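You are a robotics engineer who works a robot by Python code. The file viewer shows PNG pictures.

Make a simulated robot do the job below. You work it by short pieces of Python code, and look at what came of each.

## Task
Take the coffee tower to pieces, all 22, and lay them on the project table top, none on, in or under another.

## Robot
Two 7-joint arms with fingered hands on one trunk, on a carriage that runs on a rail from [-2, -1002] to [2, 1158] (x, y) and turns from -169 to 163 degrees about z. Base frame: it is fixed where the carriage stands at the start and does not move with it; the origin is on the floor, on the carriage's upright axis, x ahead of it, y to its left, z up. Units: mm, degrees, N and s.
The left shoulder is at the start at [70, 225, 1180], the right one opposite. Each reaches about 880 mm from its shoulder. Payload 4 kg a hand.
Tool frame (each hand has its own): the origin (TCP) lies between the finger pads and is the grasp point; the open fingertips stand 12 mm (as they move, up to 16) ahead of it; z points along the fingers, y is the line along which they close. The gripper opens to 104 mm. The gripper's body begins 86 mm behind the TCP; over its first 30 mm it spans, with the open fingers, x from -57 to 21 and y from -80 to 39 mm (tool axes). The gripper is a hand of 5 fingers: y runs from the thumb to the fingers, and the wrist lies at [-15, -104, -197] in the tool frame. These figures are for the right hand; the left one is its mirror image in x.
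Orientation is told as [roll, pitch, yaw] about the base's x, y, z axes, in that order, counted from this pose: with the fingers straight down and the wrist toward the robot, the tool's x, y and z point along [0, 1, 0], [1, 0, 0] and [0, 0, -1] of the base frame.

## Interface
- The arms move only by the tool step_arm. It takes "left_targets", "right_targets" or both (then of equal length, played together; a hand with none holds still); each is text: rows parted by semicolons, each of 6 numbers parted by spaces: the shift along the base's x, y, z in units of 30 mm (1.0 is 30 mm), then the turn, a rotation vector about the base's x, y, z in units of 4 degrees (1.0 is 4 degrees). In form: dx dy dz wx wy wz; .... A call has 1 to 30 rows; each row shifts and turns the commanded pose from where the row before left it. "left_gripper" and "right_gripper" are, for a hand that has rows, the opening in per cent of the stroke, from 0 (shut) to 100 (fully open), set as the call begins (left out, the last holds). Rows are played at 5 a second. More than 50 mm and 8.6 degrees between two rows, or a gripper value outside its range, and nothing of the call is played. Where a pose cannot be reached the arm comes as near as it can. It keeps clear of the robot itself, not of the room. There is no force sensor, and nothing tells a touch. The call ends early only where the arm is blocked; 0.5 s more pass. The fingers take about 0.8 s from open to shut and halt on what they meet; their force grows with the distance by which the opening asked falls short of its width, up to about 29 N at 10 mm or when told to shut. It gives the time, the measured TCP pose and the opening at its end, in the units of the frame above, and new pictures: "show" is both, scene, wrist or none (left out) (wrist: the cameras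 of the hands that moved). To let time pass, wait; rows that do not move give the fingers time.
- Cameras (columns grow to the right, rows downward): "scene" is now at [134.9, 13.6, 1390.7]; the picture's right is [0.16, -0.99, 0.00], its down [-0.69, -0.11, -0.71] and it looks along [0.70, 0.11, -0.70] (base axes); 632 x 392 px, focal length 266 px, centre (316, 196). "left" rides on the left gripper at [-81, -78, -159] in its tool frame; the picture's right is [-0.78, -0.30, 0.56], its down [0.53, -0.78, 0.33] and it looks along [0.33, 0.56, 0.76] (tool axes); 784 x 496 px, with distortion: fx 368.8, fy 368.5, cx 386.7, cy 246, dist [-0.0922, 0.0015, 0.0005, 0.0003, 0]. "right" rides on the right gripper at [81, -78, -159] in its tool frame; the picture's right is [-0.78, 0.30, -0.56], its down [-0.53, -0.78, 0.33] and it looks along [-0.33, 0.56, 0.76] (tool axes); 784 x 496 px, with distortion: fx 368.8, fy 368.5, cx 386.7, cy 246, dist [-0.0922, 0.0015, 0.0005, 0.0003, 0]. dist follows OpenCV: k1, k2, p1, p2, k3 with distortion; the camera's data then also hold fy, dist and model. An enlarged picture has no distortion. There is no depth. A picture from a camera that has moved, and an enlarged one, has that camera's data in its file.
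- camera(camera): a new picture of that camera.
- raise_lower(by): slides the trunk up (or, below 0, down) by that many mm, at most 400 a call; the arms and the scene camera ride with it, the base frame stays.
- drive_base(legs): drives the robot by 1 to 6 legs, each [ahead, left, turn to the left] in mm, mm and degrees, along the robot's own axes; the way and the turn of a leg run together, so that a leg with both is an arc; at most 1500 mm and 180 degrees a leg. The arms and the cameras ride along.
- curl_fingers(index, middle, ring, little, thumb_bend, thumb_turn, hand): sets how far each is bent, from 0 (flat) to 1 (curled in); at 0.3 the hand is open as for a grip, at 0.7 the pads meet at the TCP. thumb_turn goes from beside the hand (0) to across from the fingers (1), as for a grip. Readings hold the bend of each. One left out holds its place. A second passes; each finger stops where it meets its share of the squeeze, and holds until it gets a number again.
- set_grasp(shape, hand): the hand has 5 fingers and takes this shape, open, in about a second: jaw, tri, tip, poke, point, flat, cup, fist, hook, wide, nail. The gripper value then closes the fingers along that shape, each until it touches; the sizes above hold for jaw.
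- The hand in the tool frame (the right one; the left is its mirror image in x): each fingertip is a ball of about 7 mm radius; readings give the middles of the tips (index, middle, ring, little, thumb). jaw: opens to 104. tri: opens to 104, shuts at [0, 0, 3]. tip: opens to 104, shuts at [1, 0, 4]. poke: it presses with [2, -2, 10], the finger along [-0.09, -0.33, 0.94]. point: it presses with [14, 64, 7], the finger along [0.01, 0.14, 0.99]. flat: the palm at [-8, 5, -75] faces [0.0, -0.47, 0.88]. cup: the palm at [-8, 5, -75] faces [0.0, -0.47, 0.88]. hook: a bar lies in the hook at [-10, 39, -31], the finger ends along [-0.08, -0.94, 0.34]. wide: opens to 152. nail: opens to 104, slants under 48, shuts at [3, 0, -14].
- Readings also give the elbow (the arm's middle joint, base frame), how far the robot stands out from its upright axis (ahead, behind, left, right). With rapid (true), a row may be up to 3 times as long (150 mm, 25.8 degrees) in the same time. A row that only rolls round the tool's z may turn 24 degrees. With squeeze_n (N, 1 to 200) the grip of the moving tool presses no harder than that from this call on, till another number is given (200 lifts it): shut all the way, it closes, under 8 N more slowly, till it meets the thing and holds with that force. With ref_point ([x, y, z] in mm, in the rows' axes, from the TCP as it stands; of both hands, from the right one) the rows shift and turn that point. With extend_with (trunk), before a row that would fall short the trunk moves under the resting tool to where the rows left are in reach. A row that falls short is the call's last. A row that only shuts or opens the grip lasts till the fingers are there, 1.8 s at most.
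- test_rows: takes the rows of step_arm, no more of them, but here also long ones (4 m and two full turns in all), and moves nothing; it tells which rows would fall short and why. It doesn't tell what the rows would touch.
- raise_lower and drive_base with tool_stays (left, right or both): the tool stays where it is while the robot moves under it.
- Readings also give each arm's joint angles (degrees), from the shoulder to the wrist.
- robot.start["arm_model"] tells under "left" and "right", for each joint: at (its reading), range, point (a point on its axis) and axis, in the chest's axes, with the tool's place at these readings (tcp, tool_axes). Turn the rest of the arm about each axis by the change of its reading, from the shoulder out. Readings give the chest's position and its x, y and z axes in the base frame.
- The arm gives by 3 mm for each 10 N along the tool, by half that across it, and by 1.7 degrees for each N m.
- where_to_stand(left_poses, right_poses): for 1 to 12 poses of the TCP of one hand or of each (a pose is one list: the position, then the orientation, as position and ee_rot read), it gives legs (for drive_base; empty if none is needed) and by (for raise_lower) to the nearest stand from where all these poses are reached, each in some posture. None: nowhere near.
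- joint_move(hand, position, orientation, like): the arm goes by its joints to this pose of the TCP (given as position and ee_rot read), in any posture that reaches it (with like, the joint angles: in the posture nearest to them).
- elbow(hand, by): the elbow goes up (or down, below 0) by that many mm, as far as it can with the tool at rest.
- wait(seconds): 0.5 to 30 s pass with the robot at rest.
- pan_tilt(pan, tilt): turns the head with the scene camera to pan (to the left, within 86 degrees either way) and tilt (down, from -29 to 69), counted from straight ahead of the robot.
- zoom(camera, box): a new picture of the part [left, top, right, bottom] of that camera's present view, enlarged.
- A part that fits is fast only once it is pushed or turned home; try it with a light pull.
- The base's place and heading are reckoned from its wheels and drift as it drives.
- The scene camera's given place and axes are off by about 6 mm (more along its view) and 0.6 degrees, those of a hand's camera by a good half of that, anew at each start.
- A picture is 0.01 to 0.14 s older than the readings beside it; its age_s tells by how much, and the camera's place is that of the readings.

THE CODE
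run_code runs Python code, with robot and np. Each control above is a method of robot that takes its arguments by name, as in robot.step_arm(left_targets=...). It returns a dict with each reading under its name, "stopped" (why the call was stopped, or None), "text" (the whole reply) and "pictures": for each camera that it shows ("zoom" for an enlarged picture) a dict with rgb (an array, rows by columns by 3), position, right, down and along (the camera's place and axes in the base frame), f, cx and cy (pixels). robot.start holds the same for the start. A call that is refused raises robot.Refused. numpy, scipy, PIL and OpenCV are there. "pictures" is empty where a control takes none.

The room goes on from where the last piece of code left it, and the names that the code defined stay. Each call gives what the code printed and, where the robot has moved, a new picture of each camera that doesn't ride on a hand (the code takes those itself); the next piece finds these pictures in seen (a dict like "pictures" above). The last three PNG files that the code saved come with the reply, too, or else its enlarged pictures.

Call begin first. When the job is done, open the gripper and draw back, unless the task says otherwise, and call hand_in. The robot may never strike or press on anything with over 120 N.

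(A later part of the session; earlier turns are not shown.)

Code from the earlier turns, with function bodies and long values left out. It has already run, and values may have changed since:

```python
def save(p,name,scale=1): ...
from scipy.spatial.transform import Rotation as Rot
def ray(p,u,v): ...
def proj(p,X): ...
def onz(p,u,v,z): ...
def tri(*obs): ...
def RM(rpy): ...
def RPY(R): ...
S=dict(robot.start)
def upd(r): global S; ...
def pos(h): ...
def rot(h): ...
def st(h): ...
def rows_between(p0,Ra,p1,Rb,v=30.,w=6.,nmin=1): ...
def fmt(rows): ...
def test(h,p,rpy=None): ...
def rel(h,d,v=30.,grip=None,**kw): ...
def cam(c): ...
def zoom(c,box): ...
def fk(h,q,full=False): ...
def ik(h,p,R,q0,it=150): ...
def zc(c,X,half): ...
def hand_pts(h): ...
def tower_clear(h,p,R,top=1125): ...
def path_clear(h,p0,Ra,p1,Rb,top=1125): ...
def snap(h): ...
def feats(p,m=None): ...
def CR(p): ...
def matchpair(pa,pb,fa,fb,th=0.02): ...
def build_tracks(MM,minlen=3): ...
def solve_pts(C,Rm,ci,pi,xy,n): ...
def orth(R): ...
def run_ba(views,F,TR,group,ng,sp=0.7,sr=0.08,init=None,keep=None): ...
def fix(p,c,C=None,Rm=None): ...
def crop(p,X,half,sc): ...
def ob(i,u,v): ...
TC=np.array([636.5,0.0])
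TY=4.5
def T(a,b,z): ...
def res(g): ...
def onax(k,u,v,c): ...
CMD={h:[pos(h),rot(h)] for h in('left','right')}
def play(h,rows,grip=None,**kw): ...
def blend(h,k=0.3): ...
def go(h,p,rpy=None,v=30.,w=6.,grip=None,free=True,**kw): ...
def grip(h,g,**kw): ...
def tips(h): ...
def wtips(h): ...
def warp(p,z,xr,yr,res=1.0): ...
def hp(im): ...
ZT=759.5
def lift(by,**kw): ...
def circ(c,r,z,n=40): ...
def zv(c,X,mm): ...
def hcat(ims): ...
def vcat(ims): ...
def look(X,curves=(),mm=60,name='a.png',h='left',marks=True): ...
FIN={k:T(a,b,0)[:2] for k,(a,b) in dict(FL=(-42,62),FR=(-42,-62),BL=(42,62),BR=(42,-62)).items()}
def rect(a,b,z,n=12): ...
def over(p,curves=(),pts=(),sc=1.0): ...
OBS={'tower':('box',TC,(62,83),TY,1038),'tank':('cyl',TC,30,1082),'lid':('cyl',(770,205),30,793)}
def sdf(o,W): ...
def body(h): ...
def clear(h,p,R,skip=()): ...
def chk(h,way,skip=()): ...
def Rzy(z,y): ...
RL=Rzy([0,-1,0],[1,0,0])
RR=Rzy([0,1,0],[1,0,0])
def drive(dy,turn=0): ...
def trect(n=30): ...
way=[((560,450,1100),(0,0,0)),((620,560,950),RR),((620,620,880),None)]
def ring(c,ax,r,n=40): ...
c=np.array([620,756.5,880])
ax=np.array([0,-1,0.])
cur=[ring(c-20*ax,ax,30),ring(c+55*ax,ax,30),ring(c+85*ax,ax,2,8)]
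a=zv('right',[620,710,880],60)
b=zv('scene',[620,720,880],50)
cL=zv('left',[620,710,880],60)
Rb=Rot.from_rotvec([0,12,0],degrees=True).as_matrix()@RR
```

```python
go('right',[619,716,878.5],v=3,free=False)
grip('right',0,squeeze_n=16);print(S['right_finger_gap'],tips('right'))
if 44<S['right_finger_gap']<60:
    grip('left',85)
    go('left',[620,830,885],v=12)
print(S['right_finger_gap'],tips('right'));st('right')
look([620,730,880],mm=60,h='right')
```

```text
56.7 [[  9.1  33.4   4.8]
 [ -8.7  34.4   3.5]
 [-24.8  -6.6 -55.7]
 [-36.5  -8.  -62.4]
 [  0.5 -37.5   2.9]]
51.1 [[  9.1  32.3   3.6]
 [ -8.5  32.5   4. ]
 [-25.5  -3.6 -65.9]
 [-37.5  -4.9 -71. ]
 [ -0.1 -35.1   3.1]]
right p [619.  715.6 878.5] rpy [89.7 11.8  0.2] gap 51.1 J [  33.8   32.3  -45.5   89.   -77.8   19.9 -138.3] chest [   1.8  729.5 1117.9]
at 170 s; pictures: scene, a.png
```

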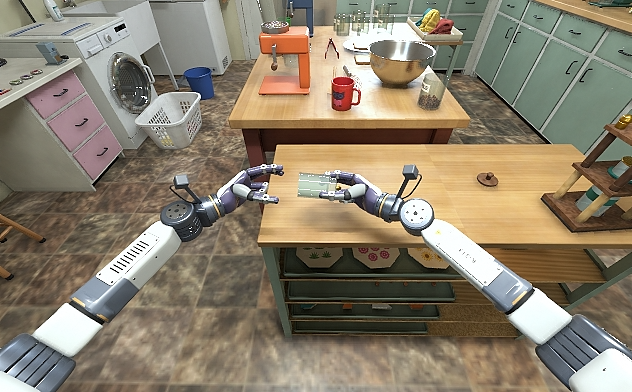

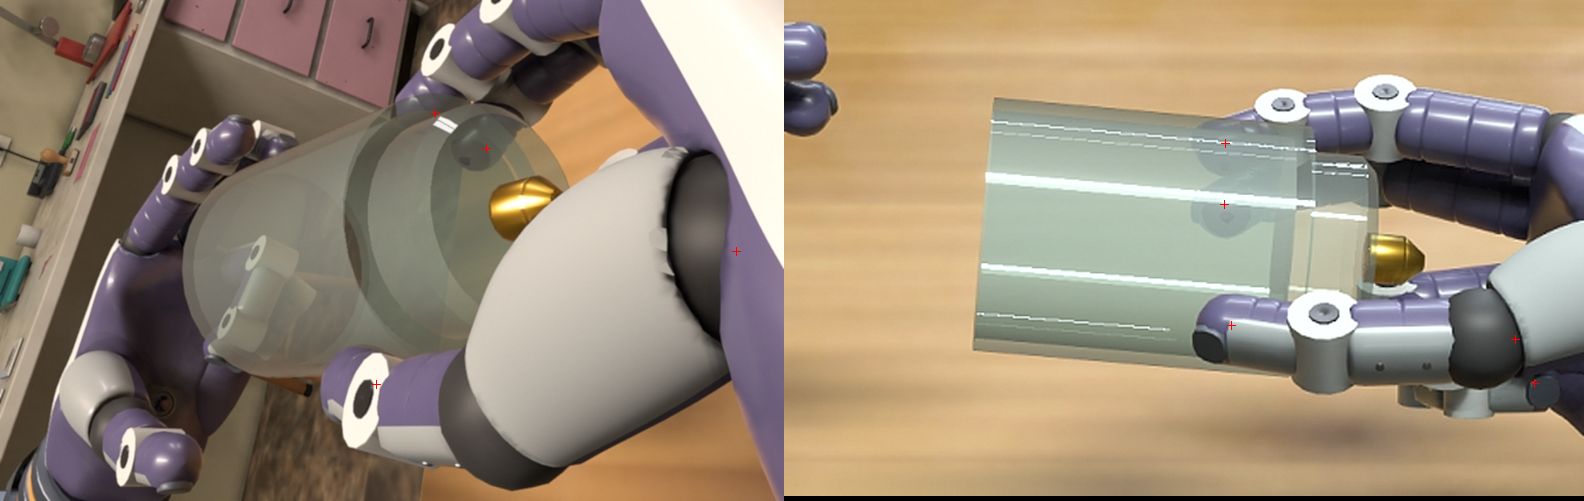

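```python
axw=np.array([0.05,1,0.06]);axw/=np.linalg.norm(axw);axt=CMD['right'][1].T@axw
def align(R,at,target):
    a=R@at;v=np.cross(a,target);s=np.linalg.norm(v)
    return Rot.from_rotvec(v/s*np.arctan2(s,a@target)).as_matrix()@R
Rp=align(RM([0,0,10]),axt,np.array([0,0,-1.]));print(RPY(Rp))
go('left',[600,880,900],v=20)
way=[((680,660,930),Rp),((770,630,850),None)]
chk('right',way)
for P,e in way: go('right',P,e,v=20,w=5,free=False)
st('right')
c=np.array([770,630.])
cur=[circ(c,30,850-61),circ(c,30,850+14)]
a=zv('left',[*c,830],70);b=zv('scene',[*c,830],70);cR=zv('right',[*c,820],70)
save(vcat([hcat([over(a,cur),over(b,cur,sc=496/392)]),over(cR,cur)]),'a.png')
```

```text
[-4.   2.1  9.9]
[680. 660. 930.] [-4.   2.1  9.9] clear 59 table ik 0.0 margin 46 [  99.    23.7 -101.3   80.7 -110.8   63.9 -126.4]
[770. 630. 850.] [-4.   2.1  9.9] clear 125 table ik 0.0 margin 27 [  88.7   14.4 -101.6   50.6 -106.2   51.5 -145.2]
right p [770.9 629.1 852.1] rpy [-4.1  2.3 10. ] gap 50.3 J [  80.1   14.5  -81.2   50.3 -121.7   59.6 -149.9] chest [   1.7  728.  1117. ]
at 177 s; pictures: scene, a.png
```

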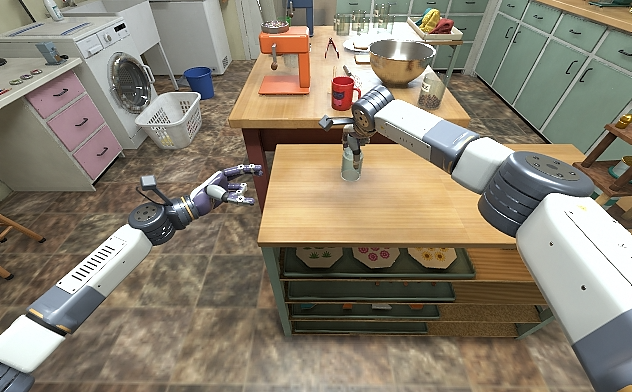

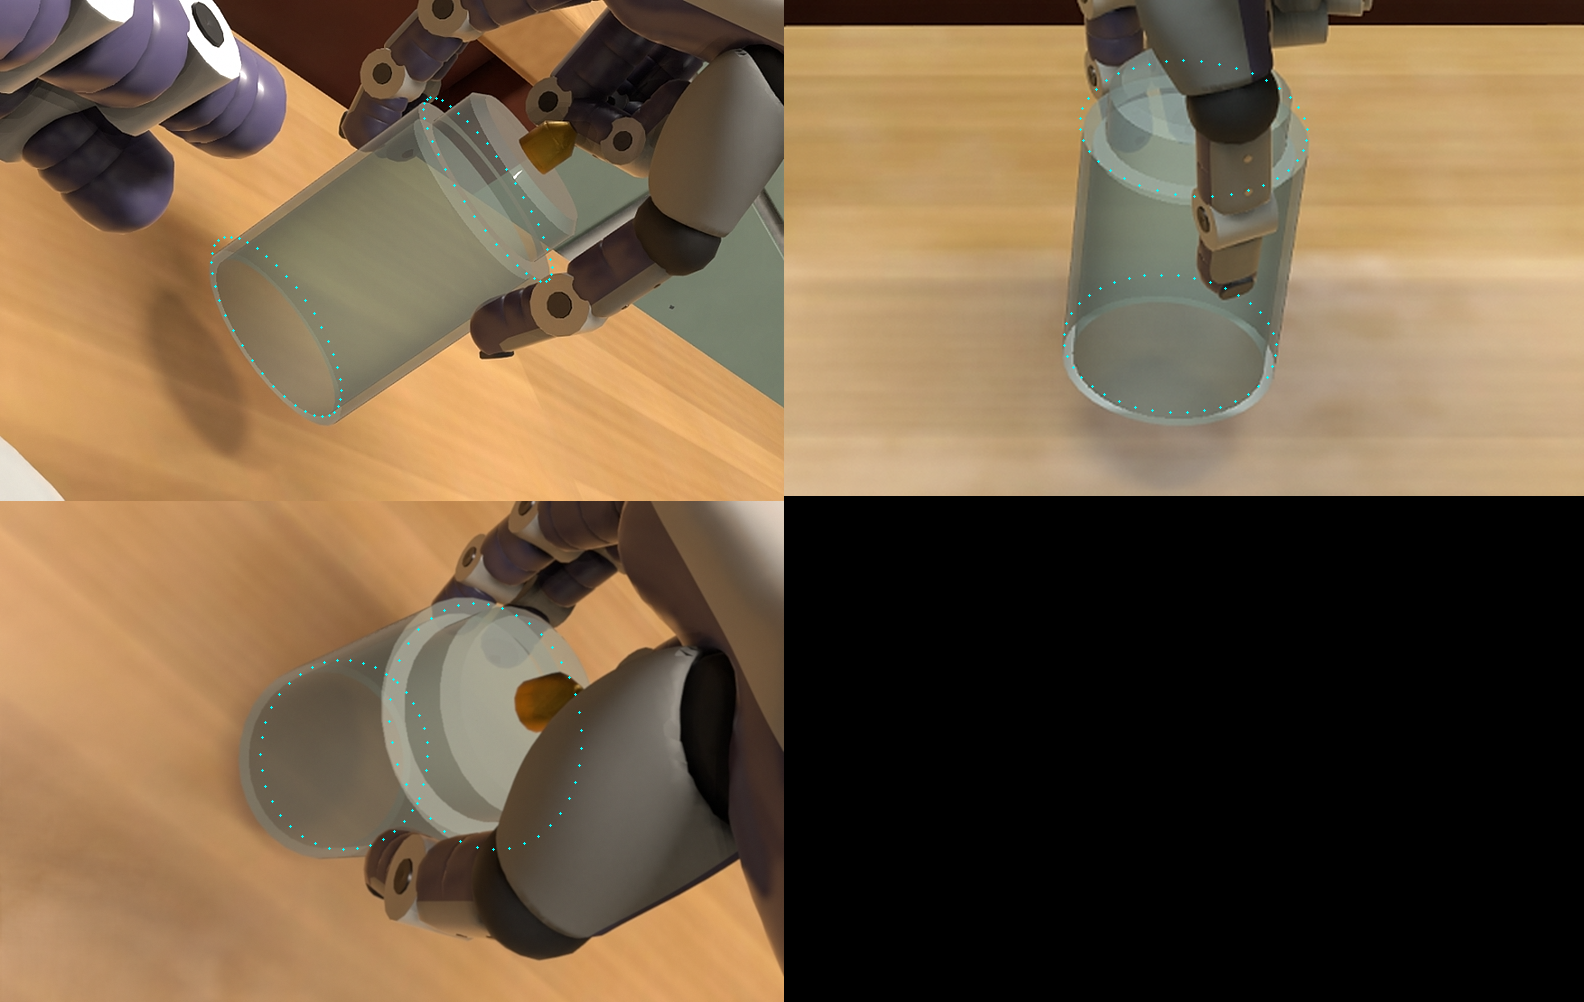

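```python
go('right',[770,630,828],v=8,free=False);go('right',[770,630,821.5],v=2,free=False);st('right')
i1=over(zv('left',[*c,790],60),[circ(c,30,ZT)])
grip('right',62);grip('right',88)
go('right',[770,630,900],v=12)
i2=over(zv('left',[*c,790],60),[circ(c,30,ZT)])
save(hcat([i1,i2]),'a.png')
OBS['tank']=('cyl',(770,630),30,866)
```

```text
right p [772.3 630.8 824.5] rpy [-4.2  2.3  9.9] gap 50.3 J [  78.1   13.4  -82.    48.  -122.5   56.6 -150. ] chest [   1.7  728.  1117. ]
at 183 s; pictures: scene, a.png
```

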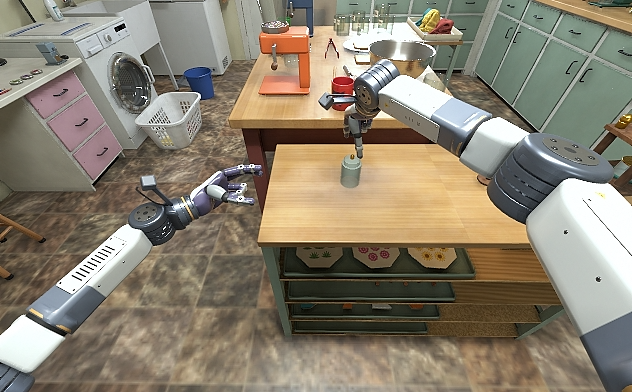

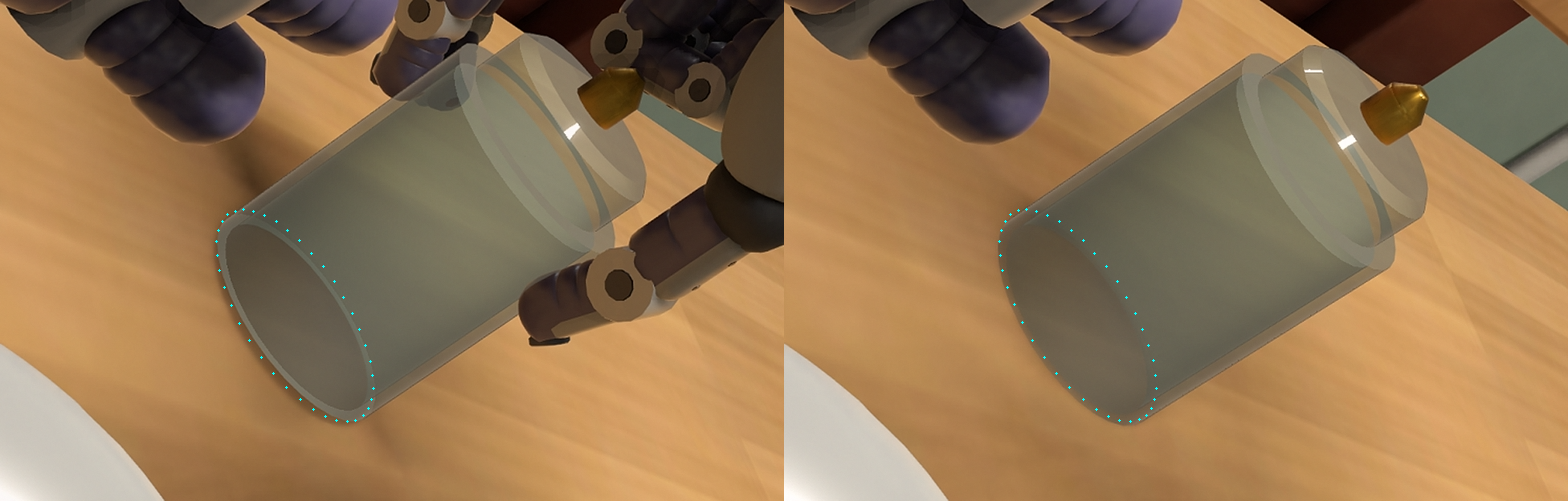

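```python
way=[((680,560,1000),(0,0,0)),((500,350,1150),(0,-10,-10)),((400,270,1170),(0,-20,-20))]
chk('right',way)
for P,e in way: go('right',P,e)
way=[((560,930,1020),(-40,0,-15)),((560,940,1120),(0,0,-35))]
chk('left',way)
for P,e in way: go('left',P,e,grip=42)
drive(-690)
upd(robot.pan_tilt(pan=0,tilt=38));st('left');st('right')
MODEL=[rect(57.5,77.5,1006.5),rect(57.5,77.5,898.5),rect(62,82.3,786)]
look([*TC,1000],MODEL+[circ(c,10.6,1027.3,16) for c in FIN.values()],mm=90)
```

```text
[ 680.  560. 1000.] [0. 0. 0.] clear 70 tank ik 0.0 margin 46 [ 104.2   37.1  -97.8   86.  -108.    68.1 -125.8]
[ 500.  350. 1150.] [  0. -10. -10.] clear 192 tank ik 0.0 margin 26 [ 116.3   77.8  -79.1  115.8 -103.7   88.7 -134.3]
[ 400.  270. 1170.] [ -0. -20. -20.] clear 280 tower ik 0.0 margin 16 [  81.5  103.3  -37.6  128.3 -101.8   83.5 -134.8]
[ 560.  930. 1020.] [-40.   0. -15.] clear 101 table ik 0.0 margin 43 [ 55.5  55.  -34.5 101.5  93.7 -69.4  32.9]
[ 560.  940. 1120.] [  0.   0. -35.] clear 280 table ik 0.0 margin 34 [102.2  52.5 -71.3  98.1  93.9 -80.6  12.8]
[-0.4, 48.8, 2.1]
left p [ 551.4  276.8 1120.5] rpy [ -0.1  -0.1 -33.6] gap 43.9 J [ 92.3  50.  -57.6  98.5  88.1 -87.3  13. ] chest [  -0.6   51.2 1119.5]
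right p [ 411.6 -397.8 1169.5] rpy [ -0.1 -19.8 -18.7] gap 92.6 J [ 103.9   98.9  -57.   128.5 -104.9   89.5 -135.7] chest [  -0.6   51.2 1119.5]
at 199 s; pictures: scene, a.png
```

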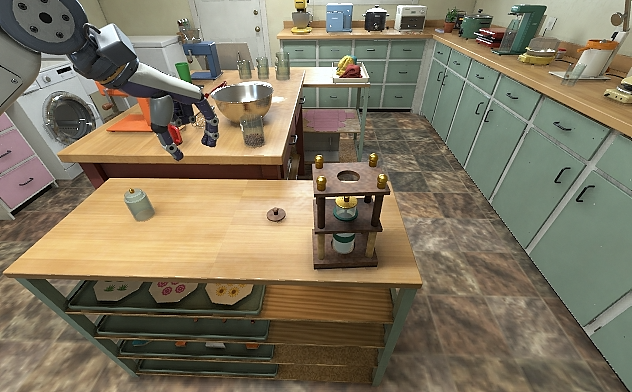

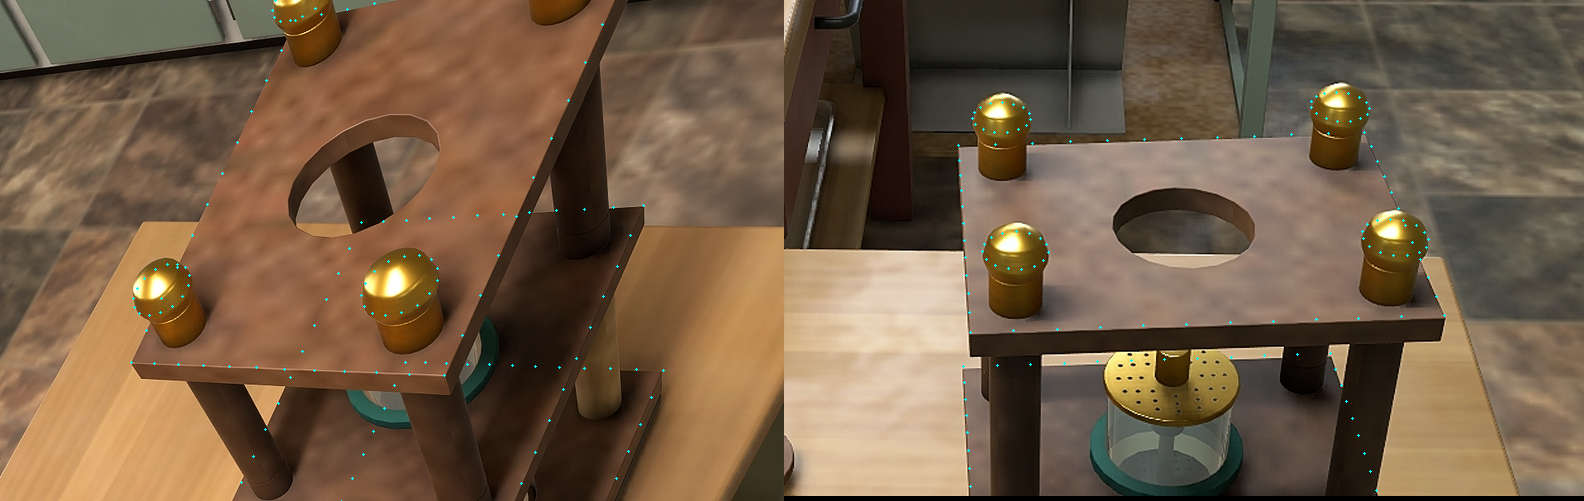

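```python
c=FIN['FL']
way=[((*c,1090),(0,0,-35)),((*c,1021.5),None)]
chk('left',way)
go('left',*way[0]);go('left',[*c,1050],v=15);go('left',way[1][0],v=8)
i1=look([*c,1022],[circ(c,10.6,1027.3,16)],mm=45,name=None)
grip('left',0,squeeze_n=10);print(S['left_finger_gap'],tips('left')[[0,1,4]]);st('left')
go('left',[*c,1027.5],v=2,free=False);st('left')
i2=look([*c,1022],MODEL[:1],mm=45,name=None);print(S['left_finger_gap'],tips('left')[[0,1,4]])
save(vcat([i1,i2]),'a.png')
```

```text
[ 589.8   58.5 1090. ] [  0.   0. -35.] clear 85 tower ik 0.0 margin 41 [103.1  22.9 -79.4  87.9  83.1 -73.9  31. ]
[ 589.8   58.5 1021.5] [  0.   0. -35.] clear 16 tower ik 0.0 margin 45 [ 95.2  24.5 -80.2  92.7  75.5 -70.4  33.7]
12.1 [[ -7.2   9.8   4.6]
 [  9.1  10.8   4.3]
 [  0.1 -16.7   2.3]]
left p [ 590.9   57.4 1023. ] rpy [  0.3  -0.4 -35.1] gap 12.1 J [ 88.   22.6 -70.   92.8  69.3 -77.4  31.4] chest [   0.4   50.9 1119.8]
left p [ 590.4   57.4 1026.4] rpy [  0.3  -0.4 -35.1] gap 11.0 J [ 88.4  22.5 -69.8  92.5  69.6 -77.8  31.2] chest [   0.4   50.9 1119.8]
11.0 [[ -9.    8.7   3.4]
 [  7.5  10.3   3.9]
 [ -0.4 -14.6   1.7]]
at 207 s; pictures: scene, a.png
```

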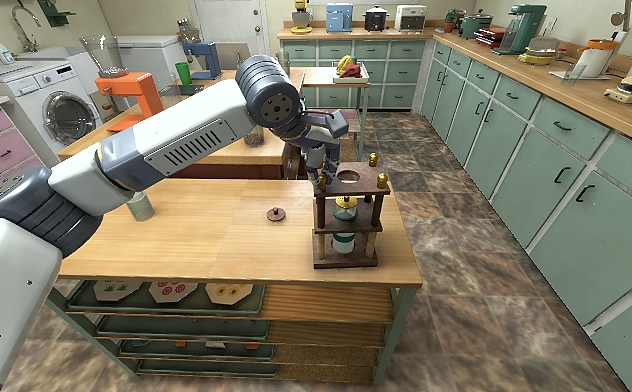

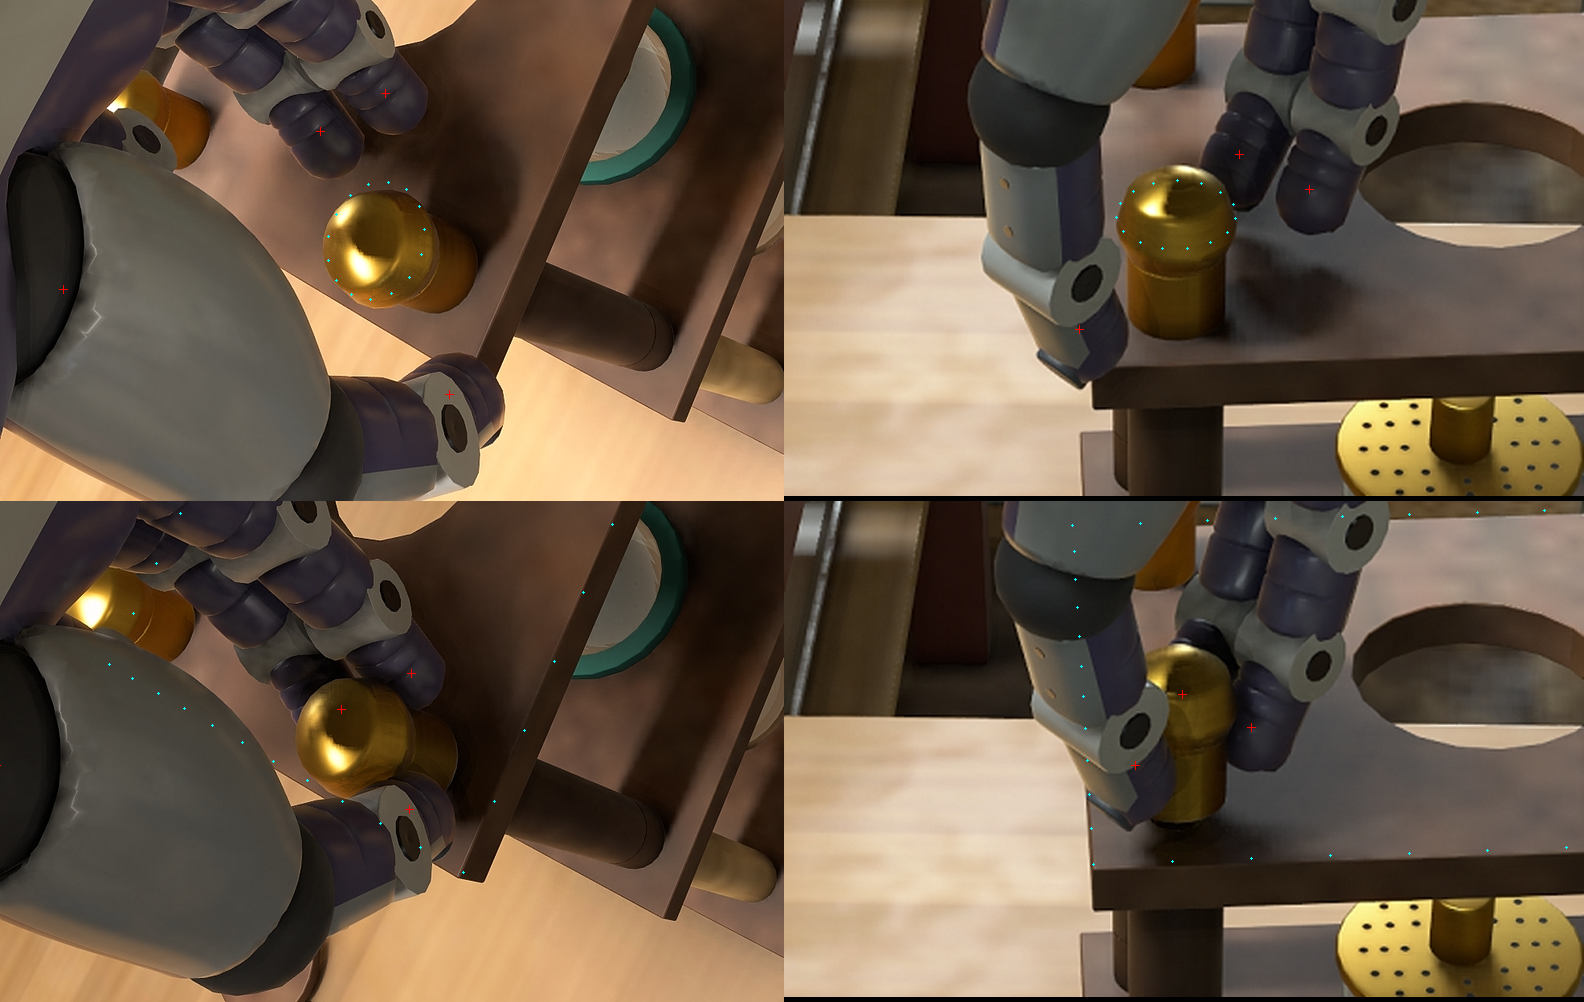

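```python
go('left',[*c,1045],v=3,free=False);go('left',[*c,1065],v=8,free=False);st('left')
look([*c,1035],MODEL[:1],mm=50);print(S['left_finger_gap'],tips('left')[[0,1,4]])
```

```text
left p [ 590.    59.3 1062.9] rpy [  0.3  -0.4 -35.1] gap 10.4 J [ 91.6  21.5 -67.6  90.5  72.3 -80.9  30. ] chest [   0.3   50.8 1119.8]
10.4 [[ -9.   10.5   3.6]
 [  8.9  10.3   3.1]
 [  0.1 -13.9   3. ]]
at 209 s; pictures: scene, a.png
```

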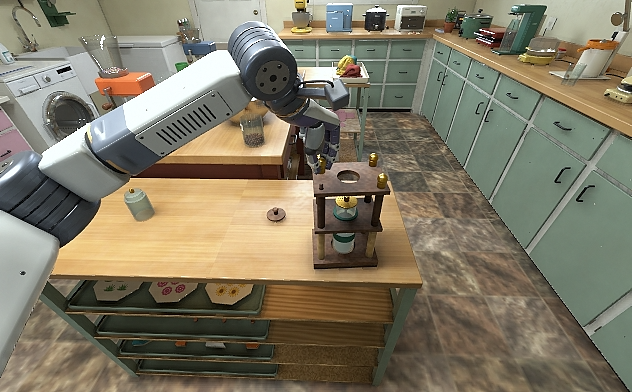

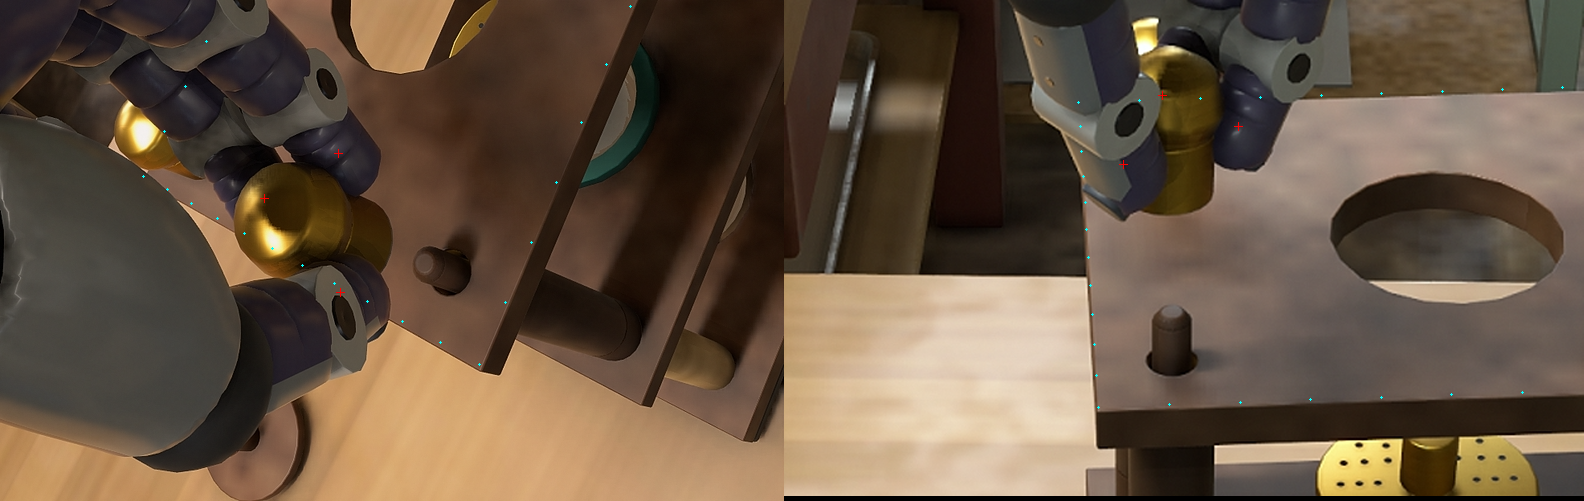

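```python
def place_small(p,z,yaw,via,opn=40,mm=45,r=9):
    way=[(via,(0,0,yaw)),((*p,z+70),None),((*p,z+8),None)]
    chk('left',way)
    go('left',*way[0],v=25,free=False);go('left',*way[1],v=25,free=False);go('left',*way[2],v=14,free=False)
    go('left',[*p,z],v=2.5,free=False);st('left')
    i1=over(zv('left',[*p,ZT+12],mm),[circ(p,r,ZT,16)])
    grip('left',opn)
    go('left',[*p,z+60],v=12)
    i2=over(zv('left',[*p,ZT+12],mm),[circ(p,r,ZT,16)])
    return hcat([i1,i2])
im=place_small((780,275),774.5,-15,(660,260,1060));save(im,'a.png')
OBS['f1']=('cyl',(780,275),11,790)
```

```text
[ 660.  260. 1060.] [  0.   0. -15.] clear 60 tower ik 0.0 margin 41 [ 97.5  40.4 -77.8  83.5  77.2 -74.4  27.1]
[780.  275.  844.5] [  0.   0. -15.] clear 99 tower ik 0.0 margin 42 [ 74.6  21.6 -67.   44.4  65.8 -54.4   3.4]
[780.  275.  782.5] [  0.   0. -15.] clear 56 table ik 0.0 margin 36 [ 68.1  17.8 -59.8  38.1  60.4 -50.1  -1.7]
left p [781.1 275.5 774.8] rpy [  0.1   0.1 -14.8] gap 10.7 J [ 71.2  18.4 -71.   36.4  69.6 -46.2  -0.6] chest [  -1.3   51.6 1118.2]
at 220 s; pictures: scene, a.png
```

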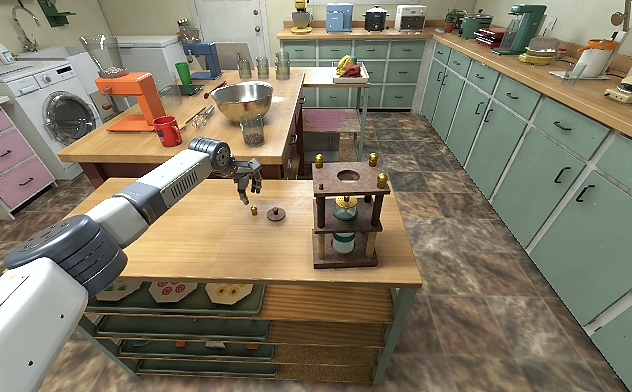

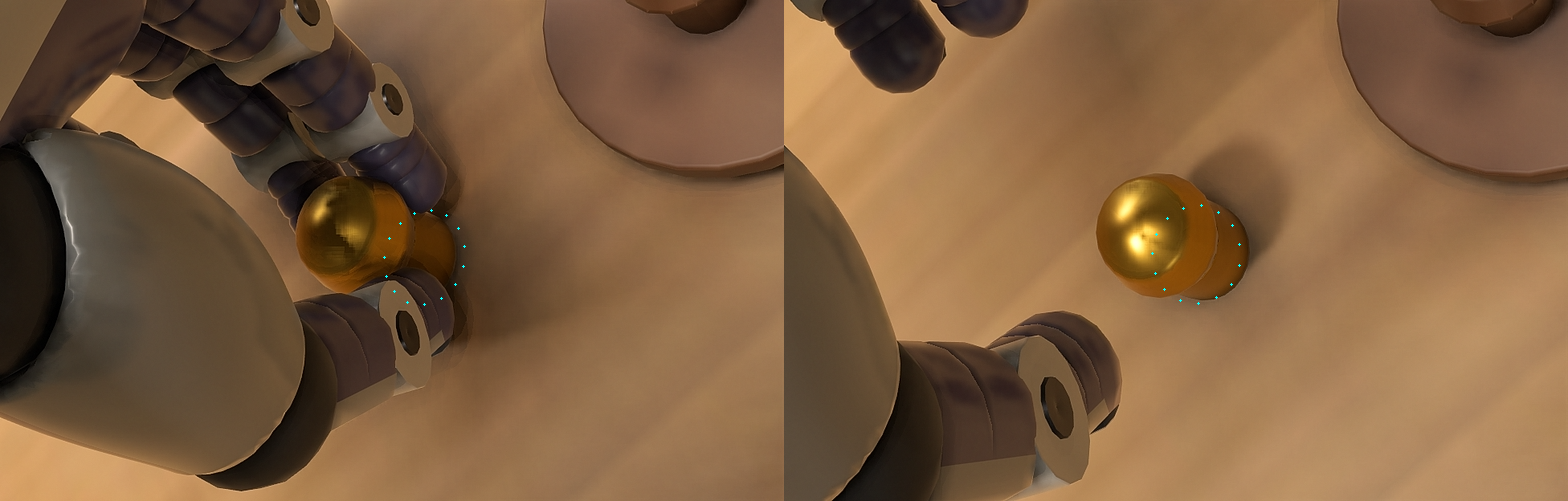

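```python
def pick_fin(k,yaw=-35):
    c=FIN[k]
    way=[((680,250,1000),(0,0,yaw)),((660,180,1090),None),((*c,1090),None),((*c,1021.5),None)]
    chk('left',way)
    for w_ in way[:3]: go('left',*w_,grip=42)
    go('left',[*c,1050],v=15);go('left',[*c,1021.5],v=8)
    grip('left',0,squeeze_n=10)
    go('left',[*c,1045],v=3,free=False);go('left',[*c,1075],v=10,free=False);st('left')
    print(S['left_finger_gap'],tips('left')[[0,1,4]].tolist())
    return look([*c,1040],MODEL[:1],mm=55,name=None)
save(pick_fin('BL'),'a.png')
```

```text
[ 680.  250. 1000.] [  0.   0. -35.] clear 80 f1 ik 0.0 margin 44 [ 84.6  36.4 -66.3  74.6  80.7 -71.4  -1.2]
[ 660.  180. 1090.] [  0.   0. -35.] clear 128 tower ik 0.0 margin 40 [ 98.1  30.2 -73.1  74.6  85.9 -75.4   8.5]
[ 673.5   65.1 1090. ] [  0.   0. -35.] clear 85 tower ik 0.0 margin 37 [ 99.9  14.4 -75.4  64.7  82.3 -73.6  14.7]
[ 673.5   65.1 1021.5] [  0.   0. -35.] clear 17 tower ik 0.0 margin 40 [ 92.5  16.6 -75.7  70.3  76.4 -69.4  17.3]
left p [ 672.8   64.6 1073.3] rpy [ -0.1   0.1 -35.2] gap 5.9 J [ 93.9  13.9 -68.1  66.8  74.9 -76.8  14.7] chest [  -0.6   51.8 1120.4]
5.9 [[-9.3, 4.2, 2.4], [9.0, 10.2, 4.6], [0.9, -14.6, 3.3]]
at 232 s; pictures: scene, a.png
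```

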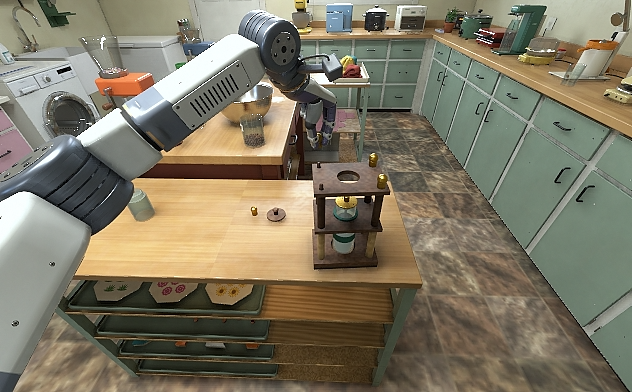

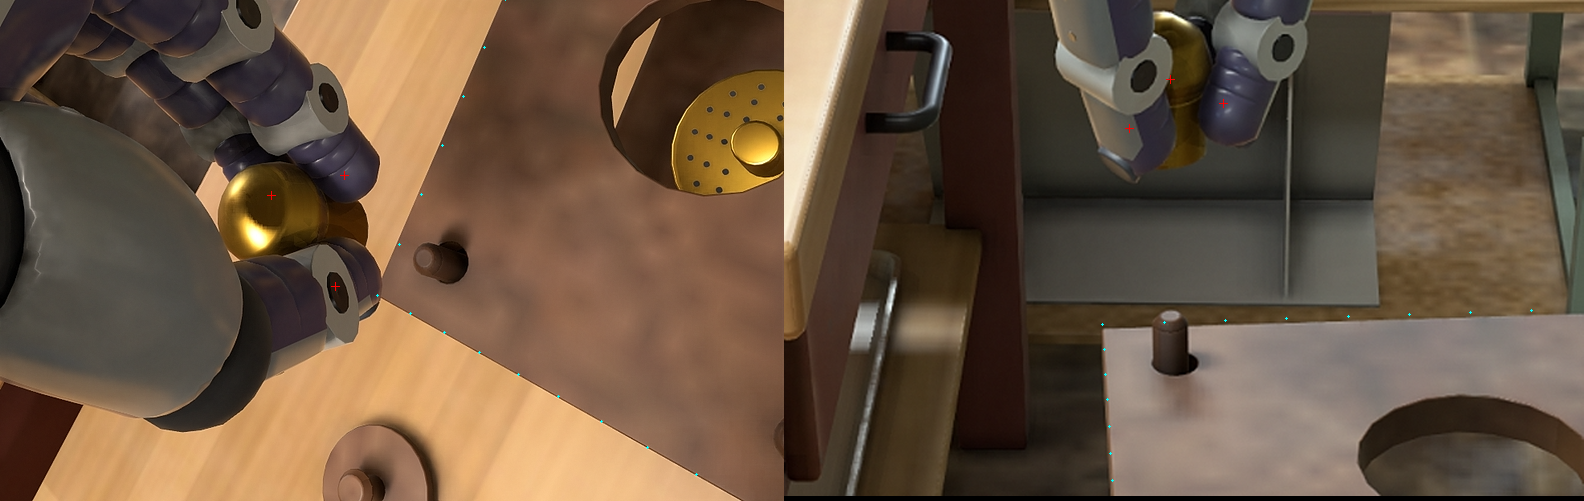

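```python
im=place_small((780,325),774.5,-10,(690,260,1060));save(im,'a.png');print(S['left_finger_gap'])
OBS['f2']=('cyl',(780,325),11,790)
```

```text
[ 690.  260. 1060.] [  0.   0. -10.] clear 70 tower ik 0.0 margin 40 [ 97.2  35.6 -77.7  75.8  74.1 -74.8  28.9]
[780.  325.  844.5] [  0.   0. -10.] clear 107 f1 ik 0.0 margin 42 [ 74.3  24.8 -66.   43.5  65.1 -54.3   4.4]
[780.  325.  782.5] [  0.   0. -10.] clear 56 table ik 0.0 margin 35 [ 67.9  20.8 -58.4  37.1  59.7 -49.7  -0.7]
left p [780.2 324.4 774.5] rpy [  0.   0. -10.] gap 8.1 J [ 70.8  21.9 -70.7  36.1  69.6 -45.5   0.8] chest [  -0.2   50.5 1120.4]
43.2
at 242 s; pictures: scene, a.png
```

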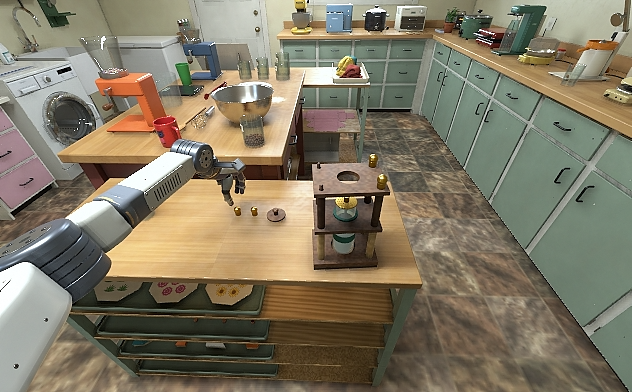

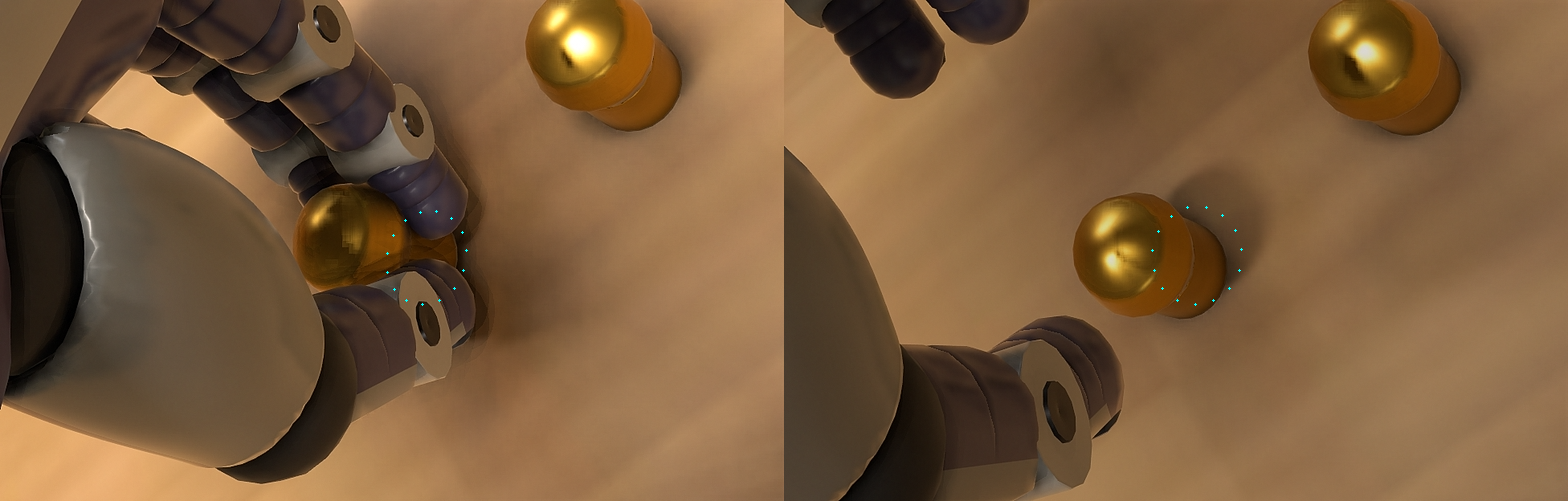

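```python
def pick_fin(k,yaw=-35,sq=7):
    c=FIN[k]
    way=[((680,250,1000),(0,0,yaw)),((660,180,1090),None),((*c,1090),None),((*c,1021.5),None)]
    chk('left',way)
    for w_ in way[:3]: go('left',*w_,grip=42)
    go('left',[*c,1050],v=15);go('left',[*c,1021.5],v=8)
    grip('left',0,squeeze_n=sq);grip('left',None)
    go('left',[*c,1045],v=3,free=False);go('left',[*c,1075],v=10,free=False);st('left')
    print(S['left_finger_gap'],tips('left')[[0,1,4]].tolist())
    return look([*c,1040],MODEL[:1],mm=55,name=None)
save(pick_fin('FR'),'a.png')
```

```text
[ 680.  250. 1000.] [  0.   0. -35.] clear 79 f2 ik 0.0 margin 44 [ 84.3  36.7 -66.3  75.   80.6 -71.3  -1.2]
[ 660.  180. 1090.] [  0.   0. -35.] clear 128 tower ik 0.0 margin 40 [ 97.9  30.6 -73.1  75.2  85.8 -75.3   8.6]
[ 599.5  -65.1 1090. ] [  0.   0. -35.] clear 85 tower ik 0.0 margin 26 [104.1   3.3 -80.6  71.4  80.  -72.9  34.2]
[ 599.5  -65.1 1021.5] [  0.   0. -35.] clear 16 tower ik 0.0 margin 28 [ 96.8   4.9 -82.2  76.5  72.7 -69.7  37.8]
left p [ 598.4  -64.5 1076.8] rpy [  0.3  -0.1 -34.8] gap 9.7 J [ 97.3   2.3 -72.5  72.9  70.9 -78.4  33.9] chest [  -0.8   49.8 1120.1]
9.7 [[-8.7, 9.6, 4.1], [8.6, 8.6, 3.5], [0.4, -14.5, 3.4]]
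at 255 s; pictures: scene, a.png
```

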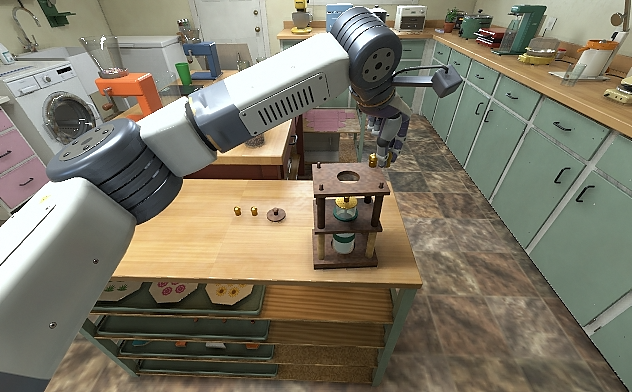

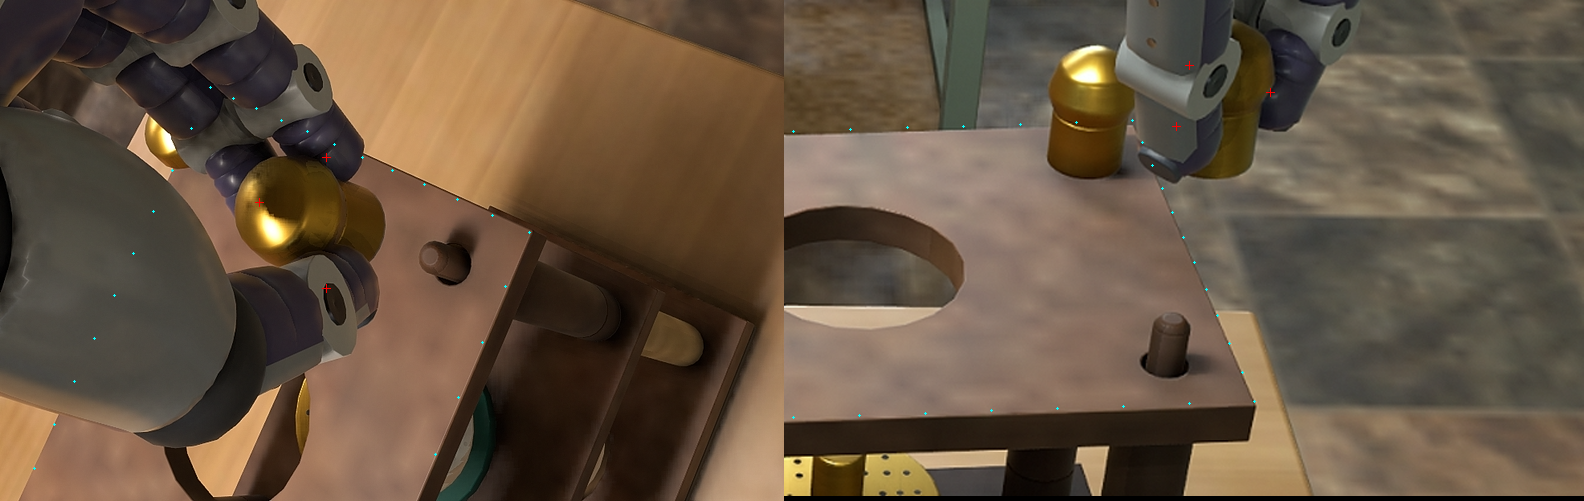

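```python
go('left',[640,100,1080],v=25,free=False)
im=place_small((777,375),774.5,-5,(690,280,1060));save(im,'a.png')
OBS['f3']=('cyl',(777,375),11,790)
save(pick_fin('BR'),'b.png')
```

```text
[ 690.  280. 1060.] [ 0.  0. -5.] clear 82 tower ik 0.0 margin 40 [ 97.6  37.6 -78.9  76.9  72.5 -75.4  33. ]
[777.  375.  844.5] [ 0.  0. -5.] clear 107 f2 ik 0.0 margin 41 [ 73.9  28.5 -65.6  43.   65.  -53.7   5.6]
[777.  375.  782.5] [ 0.  0. -5.] clear 56 table ik 0.0 margin 34 [ 67.3  24.1 -57.2  36.2  59.5 -49.1   0.3]
left p [776.7 374.4 775.5] rpy [-0.2  0.1 -5.1] gap 11.3 J [ 69.9  25.2 -67.5  35.8  67.6 -46.    1.8] chest [  -0.9   51.3 1120.4]
[ 680.  250. 1000.] [  0.   0. -35.] clear 80 f3 ik 0.0 margin 44 [ 84.1  36.5 -65.9  74.8  80.4 -71.4  -1.2]
[ 660.  180. 1090.] [  0.   0. -35.] clear 128 tower ik 0.0 margin 40 [ 97.8  30.4 -73.1  75.   85.8 -75.3   8.6]
[ 683.2  -58.5 1090. ] [  0.   0. -35.] clear 85 tower ik 0.0 margin 17 [101.8  -6.4 -76.2  43.3  80.2 -71.1  14.3]
[ 683.2  -58.5 1021.5] [  0.   0. -35.] clear 17 tower ik 0.0 margin 20 [ 94.6  -3.5 -77.5  50.7  74.5 -67.   18.5]
left p [ 681.9  -57.3 1074.8] rpy [ -0.3  -0.2 -35.1] gap 8.7 J [101.9  -4.6 -81.3  46.4  83.7 -67.9  16.1] chest [  -0.8   52.2 1121.7]
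8.7 [[-8.0, 7.9, 3.4], [9.6, 10.9, 3.0], [0.5, -15.3, 3.0]]
at 281 s; pictures: scene, a.png, b.png
```

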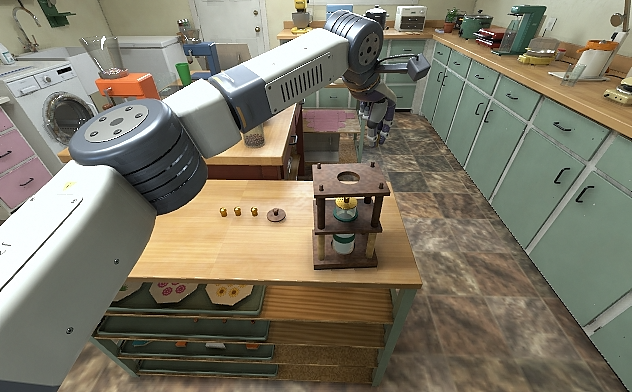

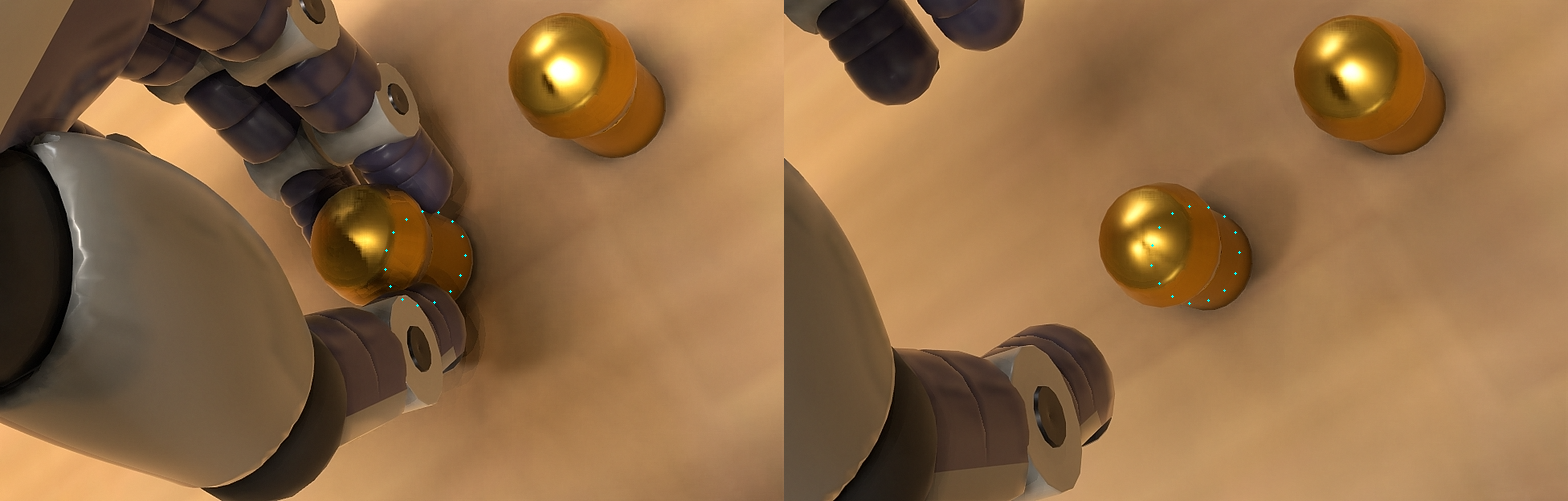

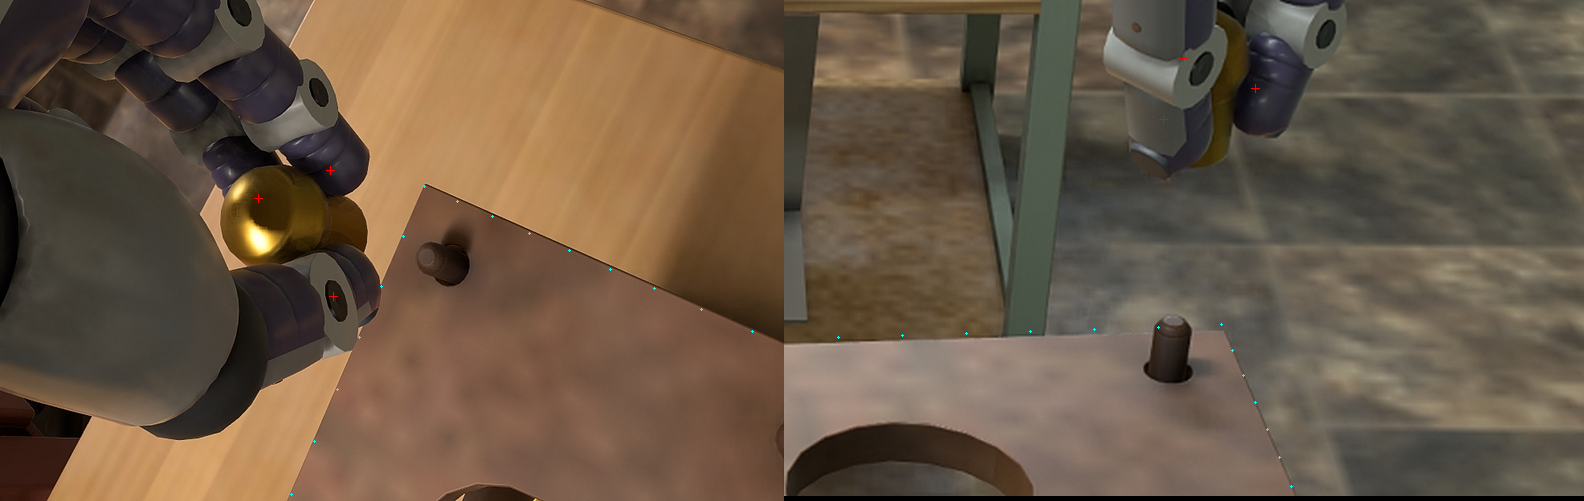

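```python
go('left',[680,100,1080],v=25,free=False)
im=place_small((772,425),774.5,0,(690,300,1060));save(im,'a.png')
OBS['f4']=('cyl',(772,425),11,790);OBS['tower']=('box',TC,(62,83),TY,1021)
go('left',[680,300,1000],[0,0,4.5])
upd(robot.set_grasp(shape='wide',hand='left'))
for g in [100,90,85,80,75,70]:
    grip('left',g);print(g,S['left_finger_gap'],tips('left').tolist())
```

```text
[ 690.  300. 1060.] [0. 0. 0.] clear 81 tower ik 0.0 margin 39 [ 98.5  38.6 -80.1  76.8  71.1 -76.4  36.8]
[772.  425.  844.5] [0. 0. 0.] clear 107 f3 ik 0.0 margin 39 [ 74.1  31.3 -65.2  41.2  65.1 -53.4   6.3]
[772.  425.  782.5] [0. 0. 0.] clear 56 table ik 0.0 margin 32 [ 67.6  26.7 -56.2  34.1  59.4 -48.8   1. ]
left p [773.9 423.3 774.9] rpy [0.  0.1 0.2] gap 9.9 J [ 75.1  28.1 -85.7  32.1  83.3 -40.5   3.4] chest [   0.9   51.1 1122.3]
100 152.0 [[-6.5, 82.3, -14.8], [11.1, 82.8, -13.5], [28.4, 82.6, -16.2], [45.5, 76.9, -36.9], [0.4, -83.2, -15.7]]
90 138.4 [[-5.4, 73.1, -6.5], [10.8, 75.2, -7.7], [26.9, 75.5, -9.7], [43.9, 72.2, -30.7], [0.4, -75.5, -7.5]]
85 130.5 [[-5.8, 71.3, -5.3], [11.6, 72.2, -4.1], [27.6, 72.1, -8.1], [42.5, 69.0, -27.9], [-0.5, -69.8, -5.1]]
80 123.7 [[-5.9, 67.1, -2.5], [10.1, 68.0, -0.4], [26.8, 68.1, -4.9], [42.7, 65.7, -24.6], [0.3, -67.0, -3.5]]
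75 113.7 [[-6.2, 63.1, -0.1], [10.3, 63.9, 1.3], [26.9, 64.1, -2.9], [43.1, 62.3, -23.4], [0.1, -65.0, -1.5]]
70 105.5 [[-5.6, 60.3, 2.0], [11.3, 60.1, 2.6], [27.1, 61.0, -0.6], [42.7, 57.1, -19.0], [0.5, -61.2, 0.3]]
at 303 s; pictures: scene, a.png
```

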